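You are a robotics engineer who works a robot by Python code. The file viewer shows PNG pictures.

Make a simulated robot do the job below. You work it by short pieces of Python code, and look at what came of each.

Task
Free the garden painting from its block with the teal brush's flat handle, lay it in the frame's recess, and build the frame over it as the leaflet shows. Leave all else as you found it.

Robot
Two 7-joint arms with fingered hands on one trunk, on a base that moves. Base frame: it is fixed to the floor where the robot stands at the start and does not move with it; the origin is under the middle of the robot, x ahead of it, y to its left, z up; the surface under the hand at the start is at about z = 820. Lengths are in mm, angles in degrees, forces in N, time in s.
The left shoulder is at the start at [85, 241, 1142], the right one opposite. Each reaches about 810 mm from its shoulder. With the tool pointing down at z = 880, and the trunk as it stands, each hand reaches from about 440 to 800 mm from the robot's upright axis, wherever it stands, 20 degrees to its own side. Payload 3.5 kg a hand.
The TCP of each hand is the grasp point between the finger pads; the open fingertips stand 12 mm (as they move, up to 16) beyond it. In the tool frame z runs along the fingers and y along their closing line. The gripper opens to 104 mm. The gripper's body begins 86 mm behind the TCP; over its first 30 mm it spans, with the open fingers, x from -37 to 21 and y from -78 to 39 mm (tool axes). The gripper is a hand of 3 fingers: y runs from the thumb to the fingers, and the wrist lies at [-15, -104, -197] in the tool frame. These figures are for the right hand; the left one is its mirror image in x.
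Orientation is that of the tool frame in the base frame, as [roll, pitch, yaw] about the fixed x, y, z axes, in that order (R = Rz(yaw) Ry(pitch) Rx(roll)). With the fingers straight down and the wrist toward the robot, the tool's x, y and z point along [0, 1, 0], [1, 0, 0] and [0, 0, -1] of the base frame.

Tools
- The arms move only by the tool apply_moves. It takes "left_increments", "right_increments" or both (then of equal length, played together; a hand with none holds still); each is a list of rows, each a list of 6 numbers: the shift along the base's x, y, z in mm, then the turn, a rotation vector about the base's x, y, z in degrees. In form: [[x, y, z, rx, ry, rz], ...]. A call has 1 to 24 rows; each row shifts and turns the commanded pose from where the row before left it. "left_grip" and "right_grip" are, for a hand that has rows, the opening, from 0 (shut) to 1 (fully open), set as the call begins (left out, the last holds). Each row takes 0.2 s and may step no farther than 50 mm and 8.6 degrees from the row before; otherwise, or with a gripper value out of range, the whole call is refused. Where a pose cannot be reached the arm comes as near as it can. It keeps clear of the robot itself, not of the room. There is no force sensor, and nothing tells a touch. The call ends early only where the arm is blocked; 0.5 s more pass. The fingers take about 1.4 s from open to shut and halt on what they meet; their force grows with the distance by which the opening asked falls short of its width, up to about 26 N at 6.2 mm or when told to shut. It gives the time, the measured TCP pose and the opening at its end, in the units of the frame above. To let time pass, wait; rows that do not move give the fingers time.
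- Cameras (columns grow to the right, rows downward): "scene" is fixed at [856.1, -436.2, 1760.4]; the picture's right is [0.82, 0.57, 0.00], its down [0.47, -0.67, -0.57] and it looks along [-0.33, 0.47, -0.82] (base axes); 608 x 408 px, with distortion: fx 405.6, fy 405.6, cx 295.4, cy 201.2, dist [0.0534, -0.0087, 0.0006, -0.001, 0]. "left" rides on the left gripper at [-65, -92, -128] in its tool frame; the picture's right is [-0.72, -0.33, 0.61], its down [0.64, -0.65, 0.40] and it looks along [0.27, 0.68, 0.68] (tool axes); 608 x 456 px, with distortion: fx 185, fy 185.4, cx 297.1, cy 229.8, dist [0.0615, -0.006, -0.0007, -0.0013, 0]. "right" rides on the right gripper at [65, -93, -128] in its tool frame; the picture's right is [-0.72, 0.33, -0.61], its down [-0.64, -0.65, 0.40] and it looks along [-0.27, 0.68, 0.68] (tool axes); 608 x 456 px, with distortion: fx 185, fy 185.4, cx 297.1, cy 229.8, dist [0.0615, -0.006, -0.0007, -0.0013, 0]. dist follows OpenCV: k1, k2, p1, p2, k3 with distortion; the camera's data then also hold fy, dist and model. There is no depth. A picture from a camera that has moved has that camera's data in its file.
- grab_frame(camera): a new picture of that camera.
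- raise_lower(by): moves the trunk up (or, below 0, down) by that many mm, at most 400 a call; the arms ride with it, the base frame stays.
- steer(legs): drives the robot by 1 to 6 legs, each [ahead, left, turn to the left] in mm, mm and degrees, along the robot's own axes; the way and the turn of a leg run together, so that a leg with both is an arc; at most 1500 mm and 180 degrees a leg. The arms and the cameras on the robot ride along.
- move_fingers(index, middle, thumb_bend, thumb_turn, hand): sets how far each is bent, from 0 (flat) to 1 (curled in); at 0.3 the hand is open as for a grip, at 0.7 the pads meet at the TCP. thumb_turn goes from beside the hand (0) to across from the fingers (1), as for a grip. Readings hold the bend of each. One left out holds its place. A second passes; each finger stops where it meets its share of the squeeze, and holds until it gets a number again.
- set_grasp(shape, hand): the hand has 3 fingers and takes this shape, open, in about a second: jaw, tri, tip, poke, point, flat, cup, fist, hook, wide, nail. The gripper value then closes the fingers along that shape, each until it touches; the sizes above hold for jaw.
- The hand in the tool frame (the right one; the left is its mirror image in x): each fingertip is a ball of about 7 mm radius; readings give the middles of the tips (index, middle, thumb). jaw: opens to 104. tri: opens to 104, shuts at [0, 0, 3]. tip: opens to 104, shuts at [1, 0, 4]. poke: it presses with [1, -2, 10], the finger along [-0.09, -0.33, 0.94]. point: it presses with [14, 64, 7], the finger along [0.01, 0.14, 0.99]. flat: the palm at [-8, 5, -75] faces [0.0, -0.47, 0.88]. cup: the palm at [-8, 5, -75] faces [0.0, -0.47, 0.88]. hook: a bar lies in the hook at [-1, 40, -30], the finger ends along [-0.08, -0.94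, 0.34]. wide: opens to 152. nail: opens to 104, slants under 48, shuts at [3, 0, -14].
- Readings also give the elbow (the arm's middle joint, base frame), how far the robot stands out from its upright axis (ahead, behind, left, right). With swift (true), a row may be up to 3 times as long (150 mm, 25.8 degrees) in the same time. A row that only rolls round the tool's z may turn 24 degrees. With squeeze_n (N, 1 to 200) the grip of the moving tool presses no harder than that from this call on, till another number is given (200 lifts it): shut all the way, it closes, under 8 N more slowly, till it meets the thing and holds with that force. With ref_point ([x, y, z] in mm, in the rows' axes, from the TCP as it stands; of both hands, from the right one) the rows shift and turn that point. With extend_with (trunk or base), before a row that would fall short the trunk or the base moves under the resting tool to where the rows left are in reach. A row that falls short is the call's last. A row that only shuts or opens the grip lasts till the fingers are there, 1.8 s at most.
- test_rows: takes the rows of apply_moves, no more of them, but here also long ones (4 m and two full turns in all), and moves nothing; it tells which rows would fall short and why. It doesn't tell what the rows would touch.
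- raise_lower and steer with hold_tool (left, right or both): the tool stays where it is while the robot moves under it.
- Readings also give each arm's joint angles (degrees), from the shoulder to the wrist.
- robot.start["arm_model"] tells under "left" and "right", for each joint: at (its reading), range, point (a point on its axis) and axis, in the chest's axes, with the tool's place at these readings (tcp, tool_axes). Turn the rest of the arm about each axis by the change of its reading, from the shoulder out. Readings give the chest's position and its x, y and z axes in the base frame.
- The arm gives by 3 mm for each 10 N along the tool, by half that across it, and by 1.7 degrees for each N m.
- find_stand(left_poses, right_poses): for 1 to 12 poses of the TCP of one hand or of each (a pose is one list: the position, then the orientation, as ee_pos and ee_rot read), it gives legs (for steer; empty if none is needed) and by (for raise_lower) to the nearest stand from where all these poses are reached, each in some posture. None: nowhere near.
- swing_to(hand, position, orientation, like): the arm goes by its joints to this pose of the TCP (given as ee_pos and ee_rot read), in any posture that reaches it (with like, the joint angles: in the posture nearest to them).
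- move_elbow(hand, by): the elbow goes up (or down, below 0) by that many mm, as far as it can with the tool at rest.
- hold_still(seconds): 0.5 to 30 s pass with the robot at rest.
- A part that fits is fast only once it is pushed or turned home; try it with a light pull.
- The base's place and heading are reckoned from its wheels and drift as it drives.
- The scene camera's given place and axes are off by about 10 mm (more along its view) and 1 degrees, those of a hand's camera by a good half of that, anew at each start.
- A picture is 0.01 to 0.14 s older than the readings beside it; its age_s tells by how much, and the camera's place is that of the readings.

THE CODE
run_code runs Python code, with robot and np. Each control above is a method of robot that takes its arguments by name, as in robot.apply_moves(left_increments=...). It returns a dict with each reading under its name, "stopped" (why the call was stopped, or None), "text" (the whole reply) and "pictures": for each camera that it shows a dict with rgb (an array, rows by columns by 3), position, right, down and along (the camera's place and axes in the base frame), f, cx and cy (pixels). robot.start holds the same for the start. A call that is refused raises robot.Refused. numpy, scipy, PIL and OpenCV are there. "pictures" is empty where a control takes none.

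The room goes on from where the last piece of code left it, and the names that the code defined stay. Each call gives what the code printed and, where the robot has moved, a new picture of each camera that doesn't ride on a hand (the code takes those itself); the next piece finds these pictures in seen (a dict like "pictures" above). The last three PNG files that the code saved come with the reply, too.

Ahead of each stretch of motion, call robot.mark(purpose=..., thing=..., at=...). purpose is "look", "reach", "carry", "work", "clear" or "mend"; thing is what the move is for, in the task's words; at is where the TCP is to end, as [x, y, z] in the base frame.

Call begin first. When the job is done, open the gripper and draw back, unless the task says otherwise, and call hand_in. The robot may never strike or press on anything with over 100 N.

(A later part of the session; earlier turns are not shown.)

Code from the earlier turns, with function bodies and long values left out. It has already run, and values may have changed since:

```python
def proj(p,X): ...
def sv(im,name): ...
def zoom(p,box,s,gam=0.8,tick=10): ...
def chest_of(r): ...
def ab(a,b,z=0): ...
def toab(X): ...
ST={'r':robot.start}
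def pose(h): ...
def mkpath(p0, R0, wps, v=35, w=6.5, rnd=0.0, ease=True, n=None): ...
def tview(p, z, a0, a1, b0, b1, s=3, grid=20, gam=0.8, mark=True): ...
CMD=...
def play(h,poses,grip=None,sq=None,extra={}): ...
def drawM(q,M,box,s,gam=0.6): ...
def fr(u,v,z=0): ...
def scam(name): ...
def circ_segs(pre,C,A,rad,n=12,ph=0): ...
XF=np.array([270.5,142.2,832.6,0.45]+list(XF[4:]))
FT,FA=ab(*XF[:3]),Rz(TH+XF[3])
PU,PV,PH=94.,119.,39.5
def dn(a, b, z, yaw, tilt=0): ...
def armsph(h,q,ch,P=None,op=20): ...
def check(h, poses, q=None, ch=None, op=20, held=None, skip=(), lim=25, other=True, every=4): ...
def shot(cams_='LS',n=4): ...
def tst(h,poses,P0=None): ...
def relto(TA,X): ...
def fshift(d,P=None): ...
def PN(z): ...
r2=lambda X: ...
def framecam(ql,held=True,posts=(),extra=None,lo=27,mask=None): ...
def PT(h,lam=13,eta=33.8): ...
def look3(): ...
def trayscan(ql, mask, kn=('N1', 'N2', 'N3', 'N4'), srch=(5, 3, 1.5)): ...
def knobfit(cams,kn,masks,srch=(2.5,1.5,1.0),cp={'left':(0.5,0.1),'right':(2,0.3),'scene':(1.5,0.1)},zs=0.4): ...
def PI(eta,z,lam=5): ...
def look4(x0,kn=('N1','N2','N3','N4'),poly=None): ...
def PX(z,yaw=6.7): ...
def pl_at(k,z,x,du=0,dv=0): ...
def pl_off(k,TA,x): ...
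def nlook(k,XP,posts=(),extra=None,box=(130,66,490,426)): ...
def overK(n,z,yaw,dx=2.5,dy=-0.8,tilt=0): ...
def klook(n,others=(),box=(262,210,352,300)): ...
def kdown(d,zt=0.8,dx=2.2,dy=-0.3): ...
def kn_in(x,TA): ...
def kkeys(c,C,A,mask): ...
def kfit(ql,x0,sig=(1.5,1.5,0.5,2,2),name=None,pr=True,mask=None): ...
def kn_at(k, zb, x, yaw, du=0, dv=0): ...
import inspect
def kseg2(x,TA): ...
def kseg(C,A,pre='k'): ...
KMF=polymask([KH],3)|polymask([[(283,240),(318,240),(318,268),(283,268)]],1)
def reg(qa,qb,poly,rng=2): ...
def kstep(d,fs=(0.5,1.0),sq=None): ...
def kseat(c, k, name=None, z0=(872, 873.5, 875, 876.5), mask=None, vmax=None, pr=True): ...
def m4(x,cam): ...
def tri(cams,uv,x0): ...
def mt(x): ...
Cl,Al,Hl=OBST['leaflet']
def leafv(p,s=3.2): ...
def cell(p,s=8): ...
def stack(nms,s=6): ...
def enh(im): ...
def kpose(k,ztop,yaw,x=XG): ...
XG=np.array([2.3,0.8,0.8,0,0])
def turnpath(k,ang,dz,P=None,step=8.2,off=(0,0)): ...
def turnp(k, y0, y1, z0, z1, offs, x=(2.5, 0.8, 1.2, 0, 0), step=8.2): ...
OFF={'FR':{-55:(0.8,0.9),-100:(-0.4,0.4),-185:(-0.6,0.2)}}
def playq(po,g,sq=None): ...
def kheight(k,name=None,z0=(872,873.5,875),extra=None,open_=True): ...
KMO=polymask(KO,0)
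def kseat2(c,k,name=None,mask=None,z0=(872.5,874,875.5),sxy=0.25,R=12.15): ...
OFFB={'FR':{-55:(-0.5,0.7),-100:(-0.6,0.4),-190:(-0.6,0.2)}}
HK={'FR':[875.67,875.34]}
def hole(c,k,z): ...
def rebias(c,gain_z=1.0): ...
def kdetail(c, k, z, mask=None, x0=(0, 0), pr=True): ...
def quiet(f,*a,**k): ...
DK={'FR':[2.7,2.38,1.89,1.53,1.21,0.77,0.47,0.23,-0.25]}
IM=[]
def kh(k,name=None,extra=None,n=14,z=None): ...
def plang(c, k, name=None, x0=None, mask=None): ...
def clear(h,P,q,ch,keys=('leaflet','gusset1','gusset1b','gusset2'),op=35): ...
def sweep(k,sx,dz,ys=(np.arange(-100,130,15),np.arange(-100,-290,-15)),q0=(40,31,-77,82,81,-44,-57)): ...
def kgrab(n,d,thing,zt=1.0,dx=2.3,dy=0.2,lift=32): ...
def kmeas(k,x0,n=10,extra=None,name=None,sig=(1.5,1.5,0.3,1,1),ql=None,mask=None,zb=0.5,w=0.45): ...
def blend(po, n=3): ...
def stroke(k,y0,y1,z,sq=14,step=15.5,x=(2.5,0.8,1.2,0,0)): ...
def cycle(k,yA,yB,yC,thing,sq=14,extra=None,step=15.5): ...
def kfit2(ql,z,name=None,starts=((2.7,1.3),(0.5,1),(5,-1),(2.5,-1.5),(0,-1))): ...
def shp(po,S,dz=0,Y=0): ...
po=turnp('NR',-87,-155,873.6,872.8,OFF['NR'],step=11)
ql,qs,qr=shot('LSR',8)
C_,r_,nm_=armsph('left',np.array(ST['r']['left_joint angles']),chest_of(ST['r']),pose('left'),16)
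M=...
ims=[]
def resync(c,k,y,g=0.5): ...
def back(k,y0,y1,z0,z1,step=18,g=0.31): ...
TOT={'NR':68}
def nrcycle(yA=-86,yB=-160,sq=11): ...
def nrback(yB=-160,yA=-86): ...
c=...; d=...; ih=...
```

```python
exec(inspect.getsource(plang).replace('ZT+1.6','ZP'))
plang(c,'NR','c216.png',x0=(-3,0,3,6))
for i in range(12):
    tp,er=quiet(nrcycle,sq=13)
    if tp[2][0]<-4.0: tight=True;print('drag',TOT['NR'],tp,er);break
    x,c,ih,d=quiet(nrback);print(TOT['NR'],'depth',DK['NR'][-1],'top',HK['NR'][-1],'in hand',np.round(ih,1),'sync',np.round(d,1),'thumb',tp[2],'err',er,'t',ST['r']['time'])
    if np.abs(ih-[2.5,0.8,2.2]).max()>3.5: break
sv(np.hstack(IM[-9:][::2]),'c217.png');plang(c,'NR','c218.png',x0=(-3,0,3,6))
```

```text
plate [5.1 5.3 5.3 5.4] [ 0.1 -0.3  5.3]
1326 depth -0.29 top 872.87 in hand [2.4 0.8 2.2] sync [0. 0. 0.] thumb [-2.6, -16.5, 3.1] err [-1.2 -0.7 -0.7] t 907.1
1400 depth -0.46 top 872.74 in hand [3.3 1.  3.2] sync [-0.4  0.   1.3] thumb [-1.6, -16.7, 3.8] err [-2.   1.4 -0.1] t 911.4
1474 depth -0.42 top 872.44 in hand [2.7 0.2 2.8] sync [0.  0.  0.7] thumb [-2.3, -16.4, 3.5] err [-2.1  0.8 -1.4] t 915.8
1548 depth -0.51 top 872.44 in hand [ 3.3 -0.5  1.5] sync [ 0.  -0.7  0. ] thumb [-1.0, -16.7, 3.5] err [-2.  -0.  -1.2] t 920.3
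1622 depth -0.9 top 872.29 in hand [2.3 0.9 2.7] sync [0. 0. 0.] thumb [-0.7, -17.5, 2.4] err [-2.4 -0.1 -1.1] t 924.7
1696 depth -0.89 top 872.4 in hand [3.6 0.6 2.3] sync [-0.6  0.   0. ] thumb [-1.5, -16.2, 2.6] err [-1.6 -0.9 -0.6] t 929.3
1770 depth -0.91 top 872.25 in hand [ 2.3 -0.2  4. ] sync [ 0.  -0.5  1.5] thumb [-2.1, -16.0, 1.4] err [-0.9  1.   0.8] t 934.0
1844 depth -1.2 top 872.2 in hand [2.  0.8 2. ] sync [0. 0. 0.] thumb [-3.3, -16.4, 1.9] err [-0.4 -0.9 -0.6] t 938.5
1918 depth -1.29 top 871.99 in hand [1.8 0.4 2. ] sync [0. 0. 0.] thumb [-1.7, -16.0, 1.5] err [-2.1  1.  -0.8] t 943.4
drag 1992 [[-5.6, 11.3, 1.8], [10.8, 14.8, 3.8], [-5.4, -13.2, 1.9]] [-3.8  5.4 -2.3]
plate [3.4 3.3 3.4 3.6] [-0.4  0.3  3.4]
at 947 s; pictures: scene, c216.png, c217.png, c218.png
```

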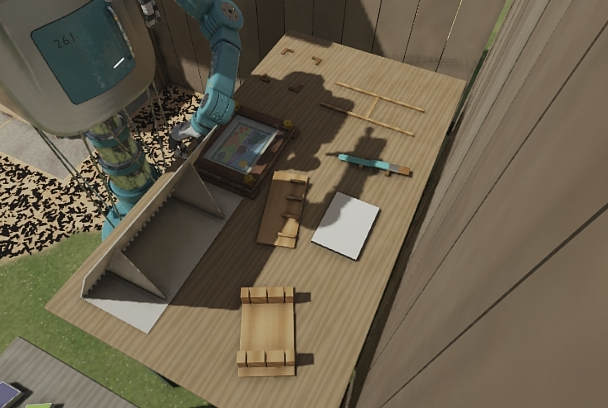

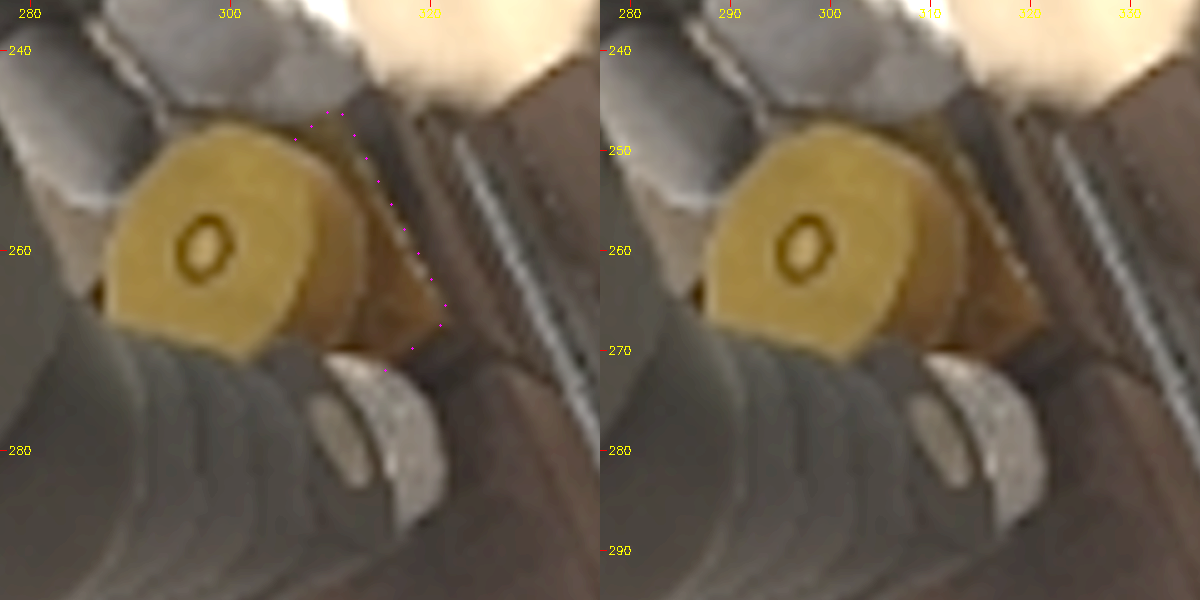

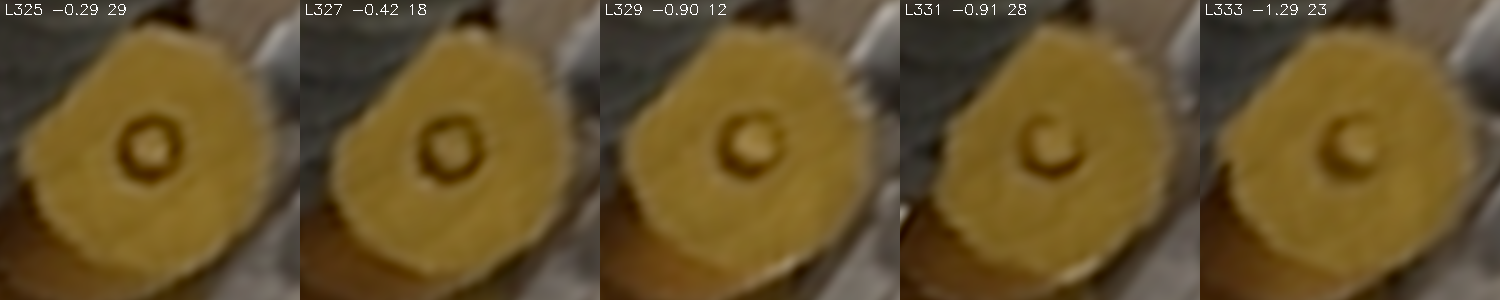

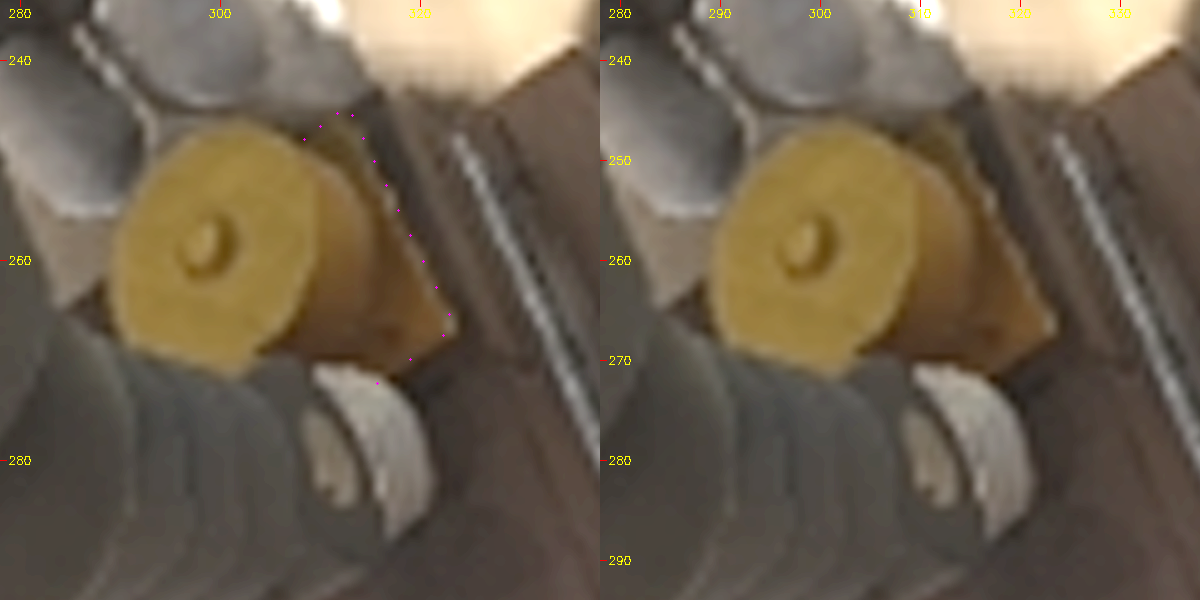

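```python
x,c,ih,d=nrback();print(DK['NR'][-3:],np.round(ih,1),np.round(d,1))
tp,er=nrcycle(-86,-148,sq=20);print(tp,er)
```

```text
t 948.5 stopped None base [-149.0, 0.1, 0.2] chest [-130.3, 0.9, 1320.0]
  left [170.4, 49.2, 873.8] [179.8, 0.3, 14.3] w 31.3 q [27.1, 33.8, -60.7, 110.4, -131.7, 56.3, 161.9] elb [9.7, 388.3, 1081.3]
  ab [175.6  25.  873.8] err [-0.4  1.2  0.4] [-0.23  0.28  1.85]
['L334']
hand [ -95.5 -118.1  874.9] - cmd [-0.  -0.4  1.5] - reading [-0.7 -1.5  1.5]
L334 top [872.01 872.01 872.02] x [ -0.21  -0.14 872.01  12.22   3.25] in hand [1.2 1.1 2.9]
L334 depth -1.3 [0.17 0.14 2.08 0.52] phase 5.9 amp 0.08 R 12.5
[-1.2, -1.29, -1.3] [1.4 1.  2.9] [0.5 0.  0. ]
t 951.1 stopped None base [-149.1, 0.2, 0.3] chest [-130.0, 2.4, 1321.2]
  left [167.1, 53.5, 872.0] [179.5, 0.4, -48.2] w 13.8 q [46.4, 22.5, -71.6, 85.7, -94.4, 79.9, 94.4] elb [98.1, 336.0, 1113.9]
  ab [172.9  29.7 872. ] err [-4.7  4.  -1.2] [0.06 0.64 1.35]
[[-6.3, 7.4, 1.1], [10.9, 15.1, 3.8], [-4.7, -11.8, 1.6]] [-4.7  4.  -1.2]
at 951 s; pictures: scene
```

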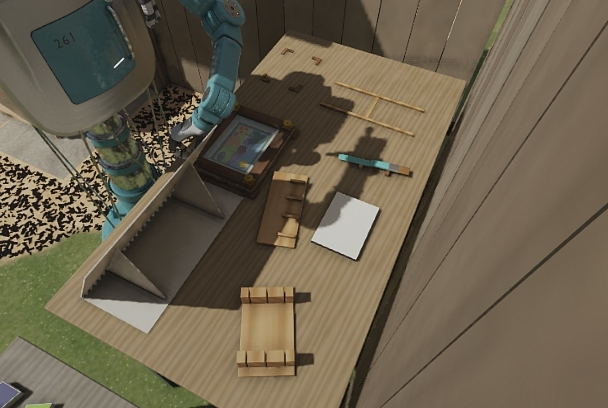

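```python
robot.mark(purpose='clear',thing='fourth round knob',at=kpose('NR',893,-120)[0].tolist())
P=CMD['left'];po=[P]+mkpath(*P,[fshift([0,0.5,4],P),kn_at('NR',893-12,XG,-120,0,3)],v=7,w=8,rnd=0.5)
check('left',po,op=35,every=0,skip=('frame','postNR','railN','railR','table'),lim=40)
play('left',po,grip=0.33,sq=14)
x,c=kh('NR',z=871.6,n=16);plang(c,'NR','c219.png',x0=(-3,0,3,6));sv(np.hstack(IM[-2:]),'c220.png')
sv(zoom(c,(0,0,608,456),2,0.6,50),'c221.png')
```

```text
clearances {'leaflet': (29.6, 6, 'h1')}
t 954.0 stopped None base [-149.1, 0.1, 0.2] chest [-128.6, 1.6, 1319.1]
  left [168.9, 51.1, 892.6] [179.6, 0.3, -19.6] w 33.8 q [40.5, 31.2, -66.6, 101.1, -103.5, 66.8, 124.2] elb [64.6, 373.6, 1109.7]
  ab [174.4  27.1 892.6] err [-1.4 -0.2 -1.2] [-0.21  0.45  1.95]
['L335']
hand [ -97.  -115.1  895. ] - cmd [-1.4 -1.   1.2] - reading [-0.8 -1.2  1.6]
L335 top [872.32 872.31 872.3 ] x [ -0.09   0.01 872.31  12.2    3.25] in hand [ 4.5  1.8 22.7]
L335 depth -1.3 [-0.22 -0.25  2.08  0.48] phase 8.4 amp 0.15 R 12.37
plate [3.7 3.8 3.3 3.6] [0.3 0.7 3.7]
at 954 s; pictures: scene, c219.png, c220.png, c221.png
```

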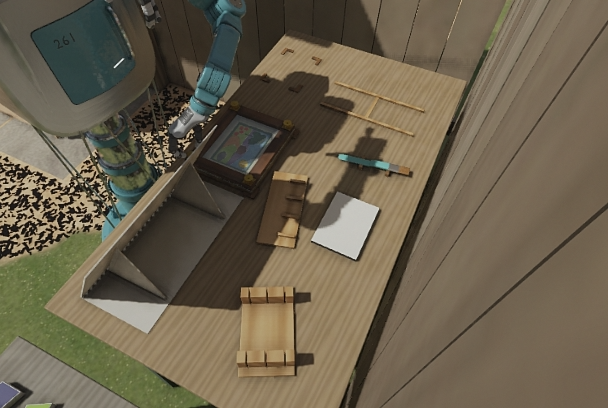

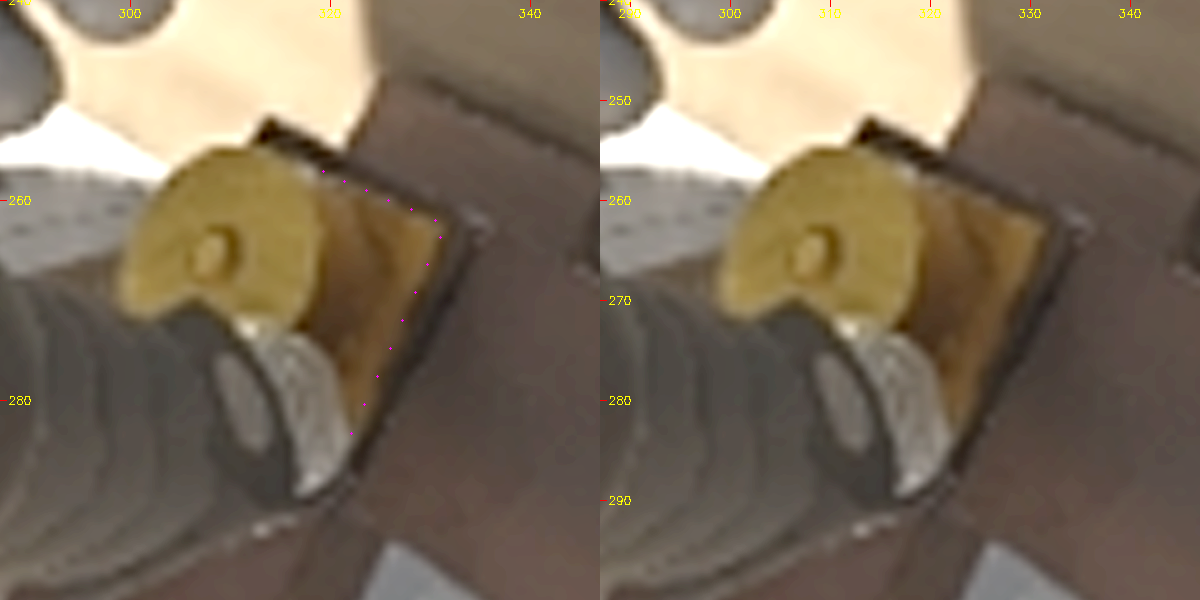

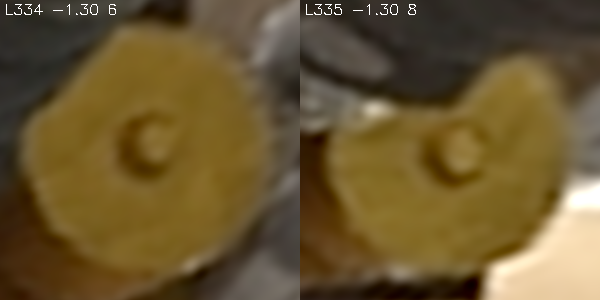

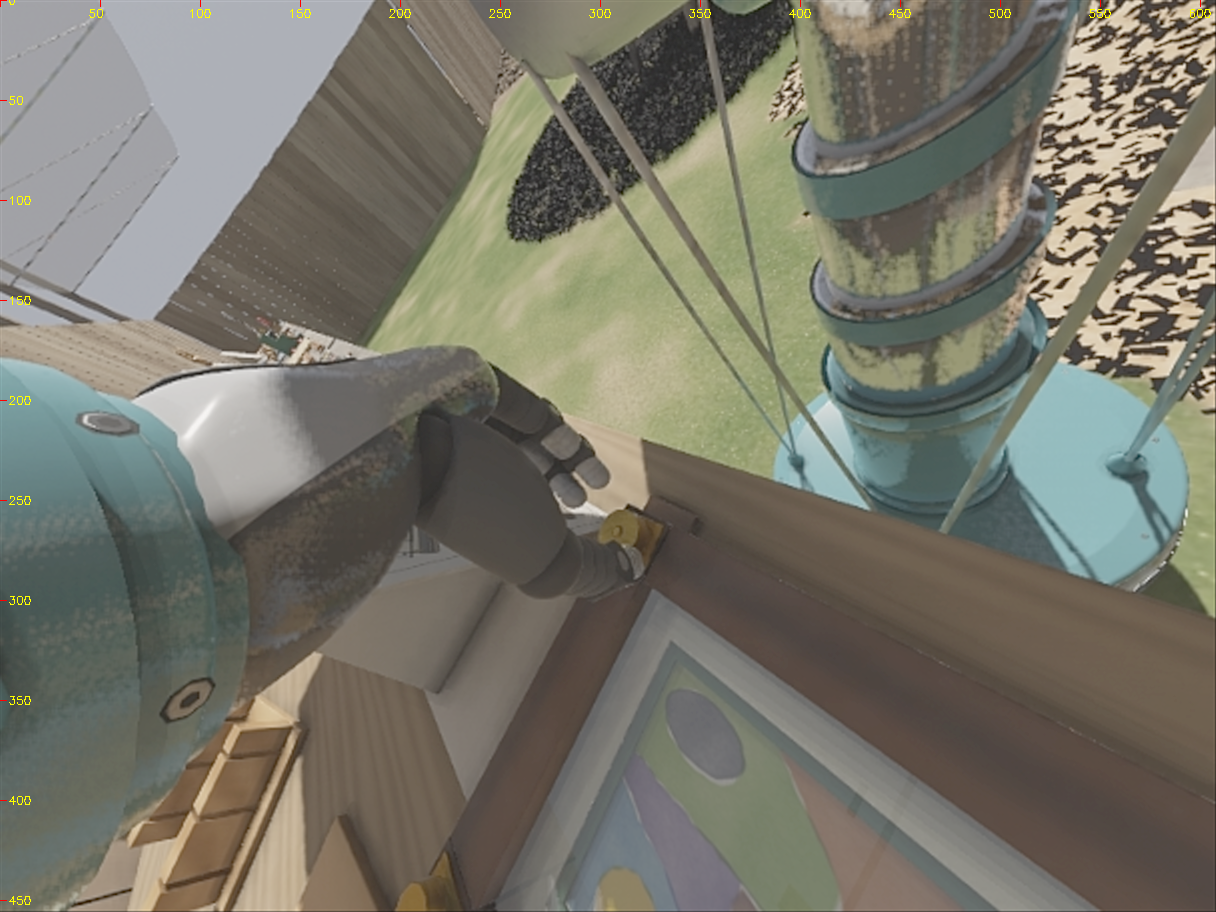

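```python
P=CMD['left'];T=dn(200,210,985,-100,0)
po=mkpath(*P,[(ab(178,62,925),P[1]),T],v=32,w=7,rnd=0.8)
check('left',po,op=104,every=0,skip=('frame','postNR'),lim=50);print(tst('left',po))
robot.mark(purpose='clear',thing='frame',at=T[0].tolist())
play('left',po,grip=1.0,sq=200)
ql,qs,qr=shot('LSR',12);c=framecam(ql,held=False)
sv(tview(c,850,140,400,-20,305,3.4,20,0.6,False),'c222.png')
s0=scam('S0');sv(np.vstack([zoom(q_,(120,30,480,390),2.0,0.7,0) for q_ in (s0,qs)]).reshape(2,720,720,3).transpose(1,0,2,3).reshape(720,1440,3),'c223.png')
sv(zoom(ql,(0,0,608,456),2,0.6,50),'c224.png')
```

```text
clearances {'leaflet': (46.8, 0, 'h1'), 'railN': (38.5, 0, 'h2'), 'railR': (42.6, 0, 'h1')}
every row is in reach
t 956.1 stopped None base [-149.1, 0.1, 0.2] chest [-128.6, 1.5, 1319.1]
  left [169.2, 236.8, 986.5] [179.9, 0.2, -0.5] w 103.0 q [34.0, 69.3, -49.5, 120.0, -83.8, 60.9, 124.8] elb [-27.8, 516.5, 1220.3]
  ab [200.5 210.9 986.5] err [0.5 0.9 1.5] [-0.07  0.21  1.5 ]
['L336', 'S111', 'R71']
hand [-69.5  69.1 987.7] - cmd [0.5 0.7 2.7] - reading [-0.4 -0.1  1.1]
at 956 s; pictures: scene, c222.png, c223.png, c224.png
```

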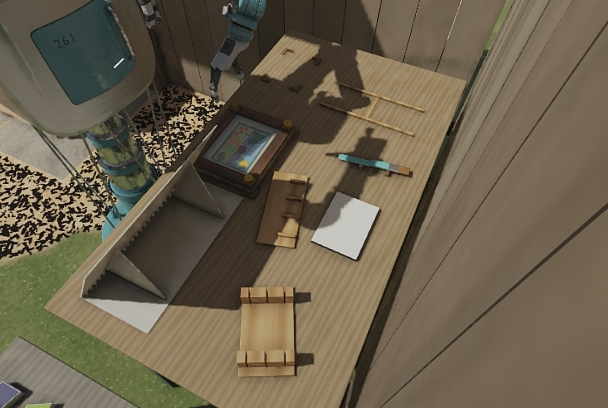

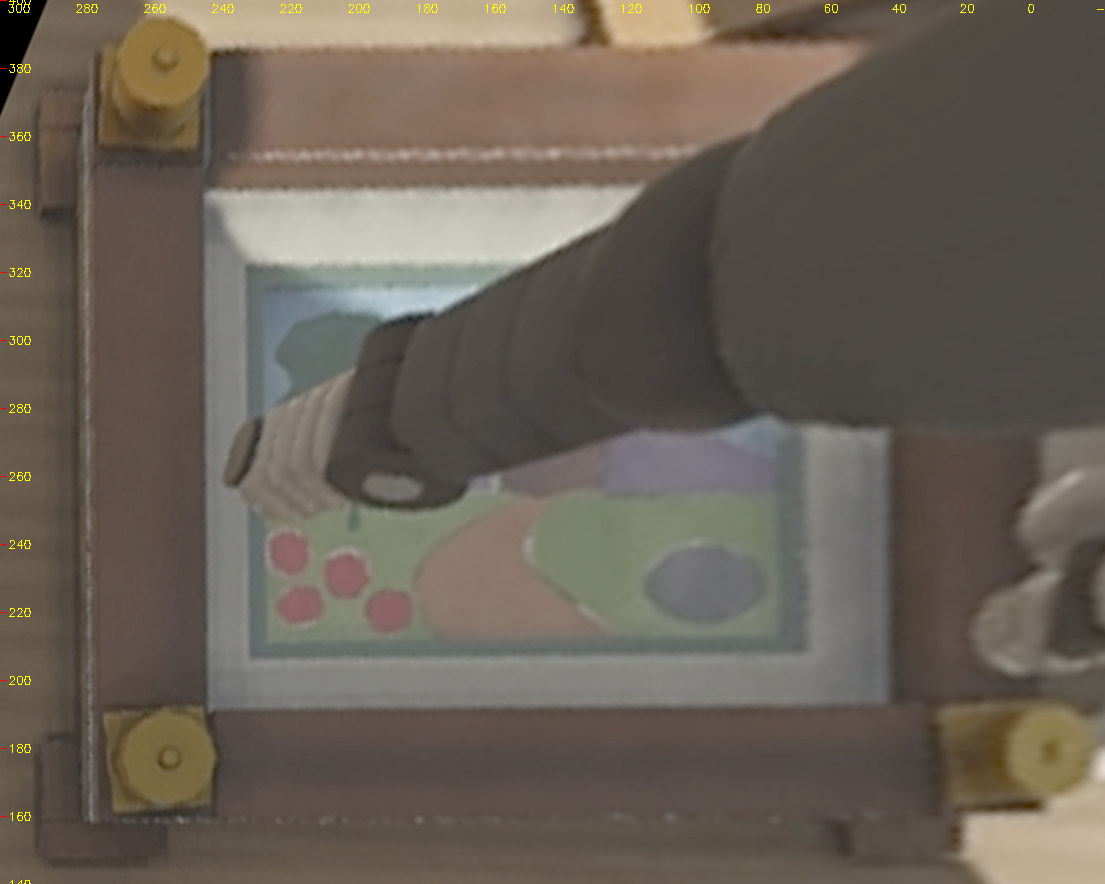

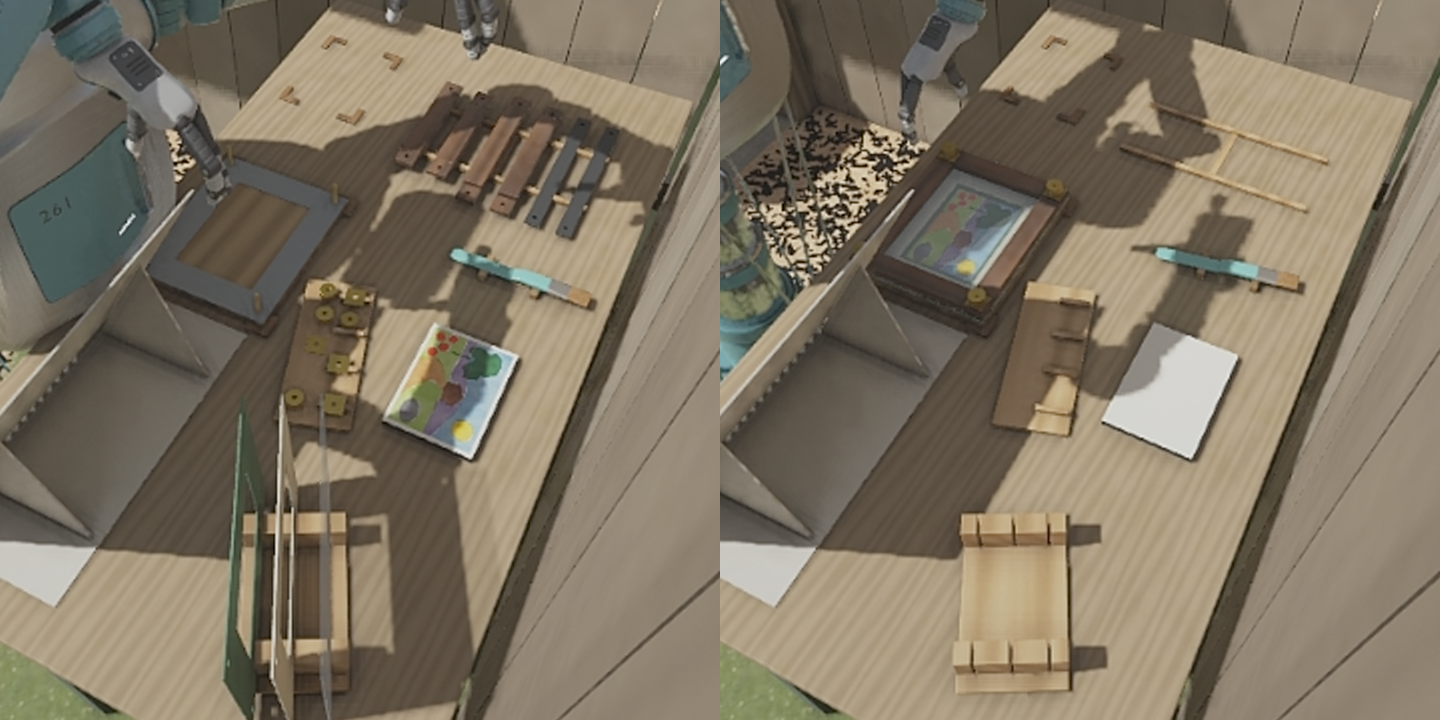

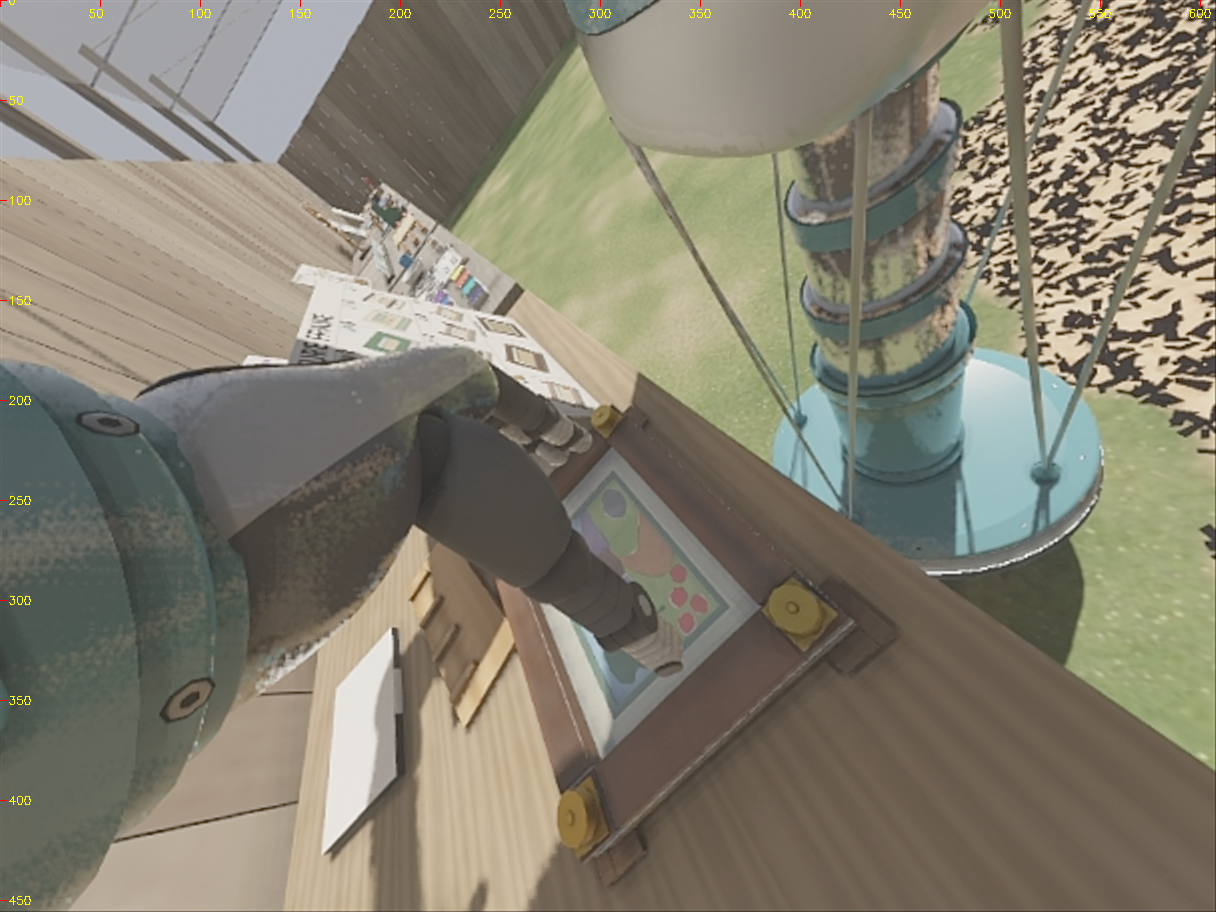

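```python
c['name']='L336';Z=np.zeros_like(KMO)
for k in ('NL','FL'):
    x=kseat2(c,k,mask=Z,z0=(871,871.6,872.2),sxy=0.15)
HK['NL'].append(871.5);plang(c,'NL',mask=Z,x0=(0,3,6))
sv(tview(qr,856,130,410,-20,305,3.0,20,0.6,False),'c225.png')
print(ST['r']['left_grip_width'],ST['r']['right_grip_width'],np.round(toab(pose('left')[0])),np.round(toab(pose('right')[0])))
```

```text
L336 top [870.75 870.77 870.79] x [ -0.02   0.03 870.77  12.31   3.25] in hand [-31.8 -45.8 116.9]
L336 top [872.17 872.18 872.18] x [  0.02   0.06 872.18  12.16   3.25] in hand [153.8 -75.6 114.9]
plate [5.2 5.2 5.2] [0.6 0.4 5.2]
103.0 103.6 [201. 211. 986.] [ 195.  -28. 1333.]
at 956 s; pictures: c225.png
```

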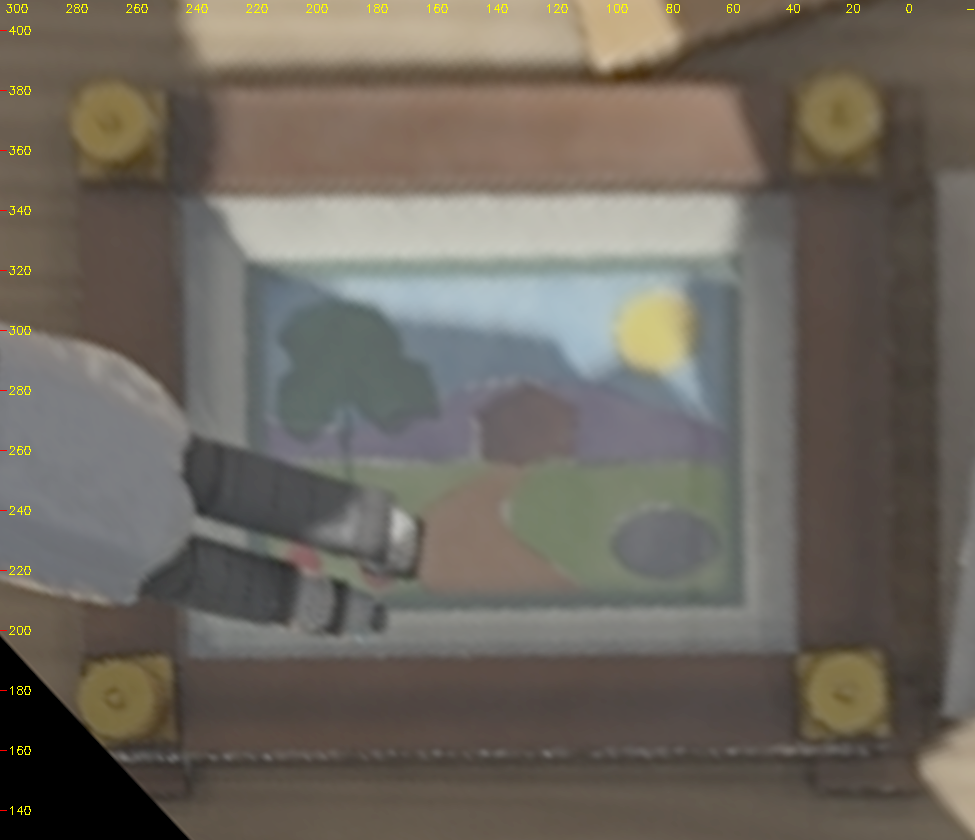

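```python
from PIL import Image
r = robot.grab_frame(camera="scene")
p = r["pictures"]["scene"] if "pictures" in r else r
im = Image.fromarray(np.asarray(p["rgb"]).astype(np.uint8))
im.resize((im.width*2, im.height*2), Image.LANCZOS).save("final_scene.png")
r2 = robot.grab_frame(camera="left")
p2 = r2["pictures"]["left"]
im2 = Image.fromarray(np.asarray(p2["rgb"]).astype(np.uint8))
im2.resize((im2.width*2, im2.height*2), Image.LANCZOS).save("final_left.png")
print(r.get("text","")[:800])
```

```text
taken
at 956 s; pictures: final_scene.png, final_left.png
```

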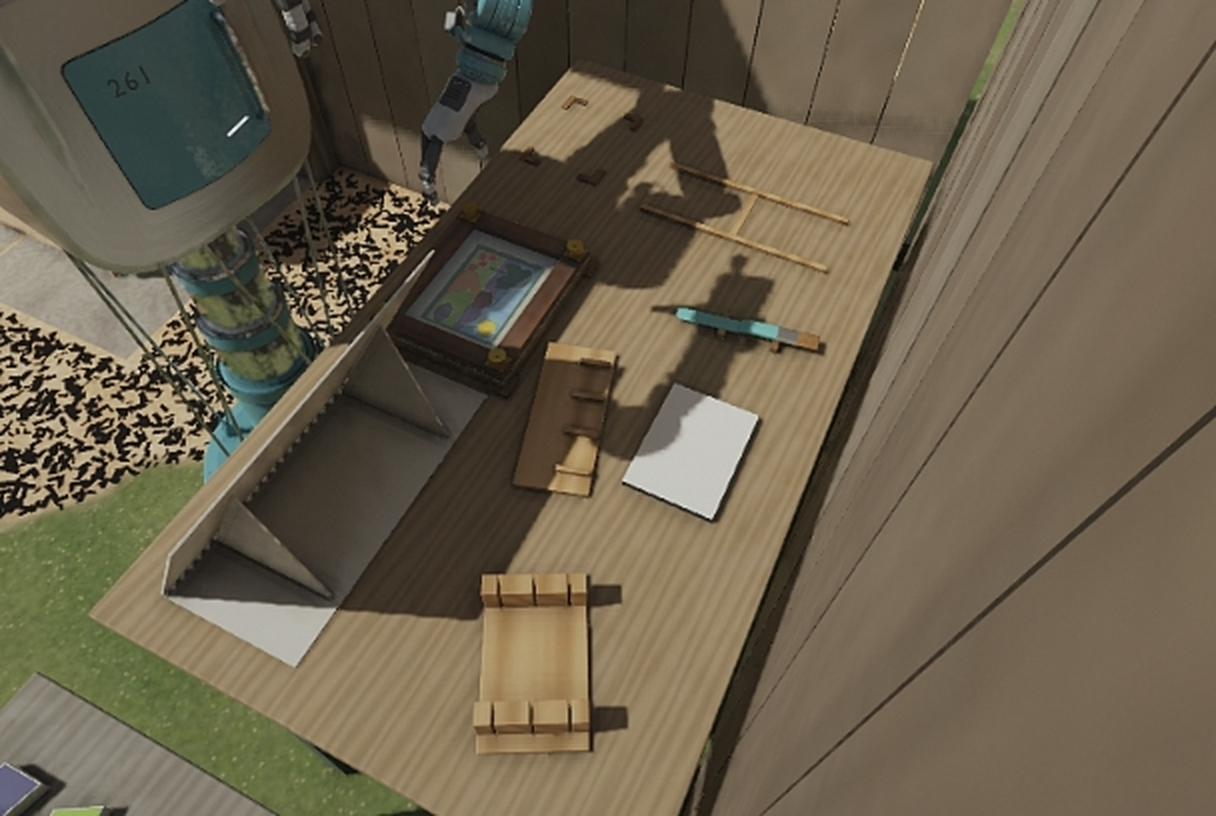

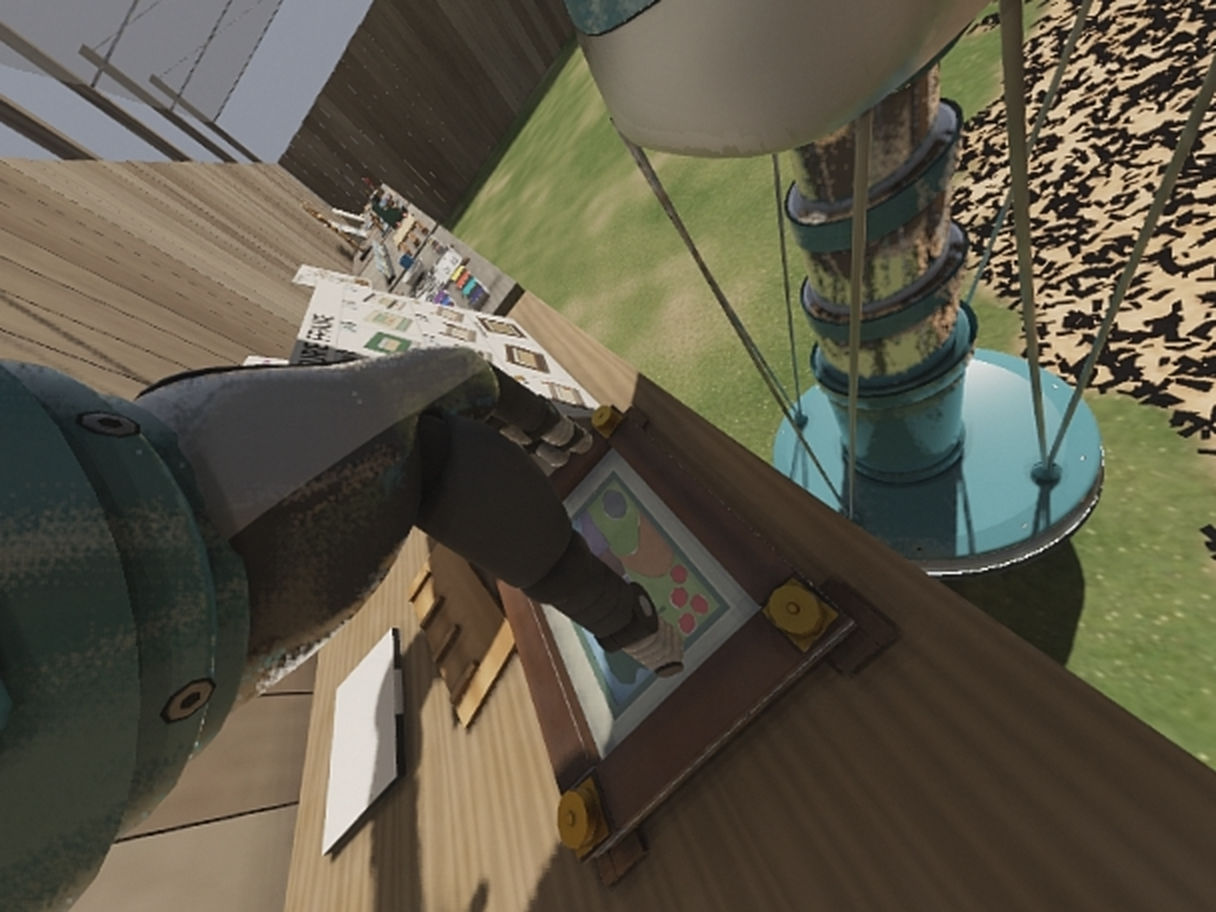

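Request:
hand_in()

```text
Handed in.
```

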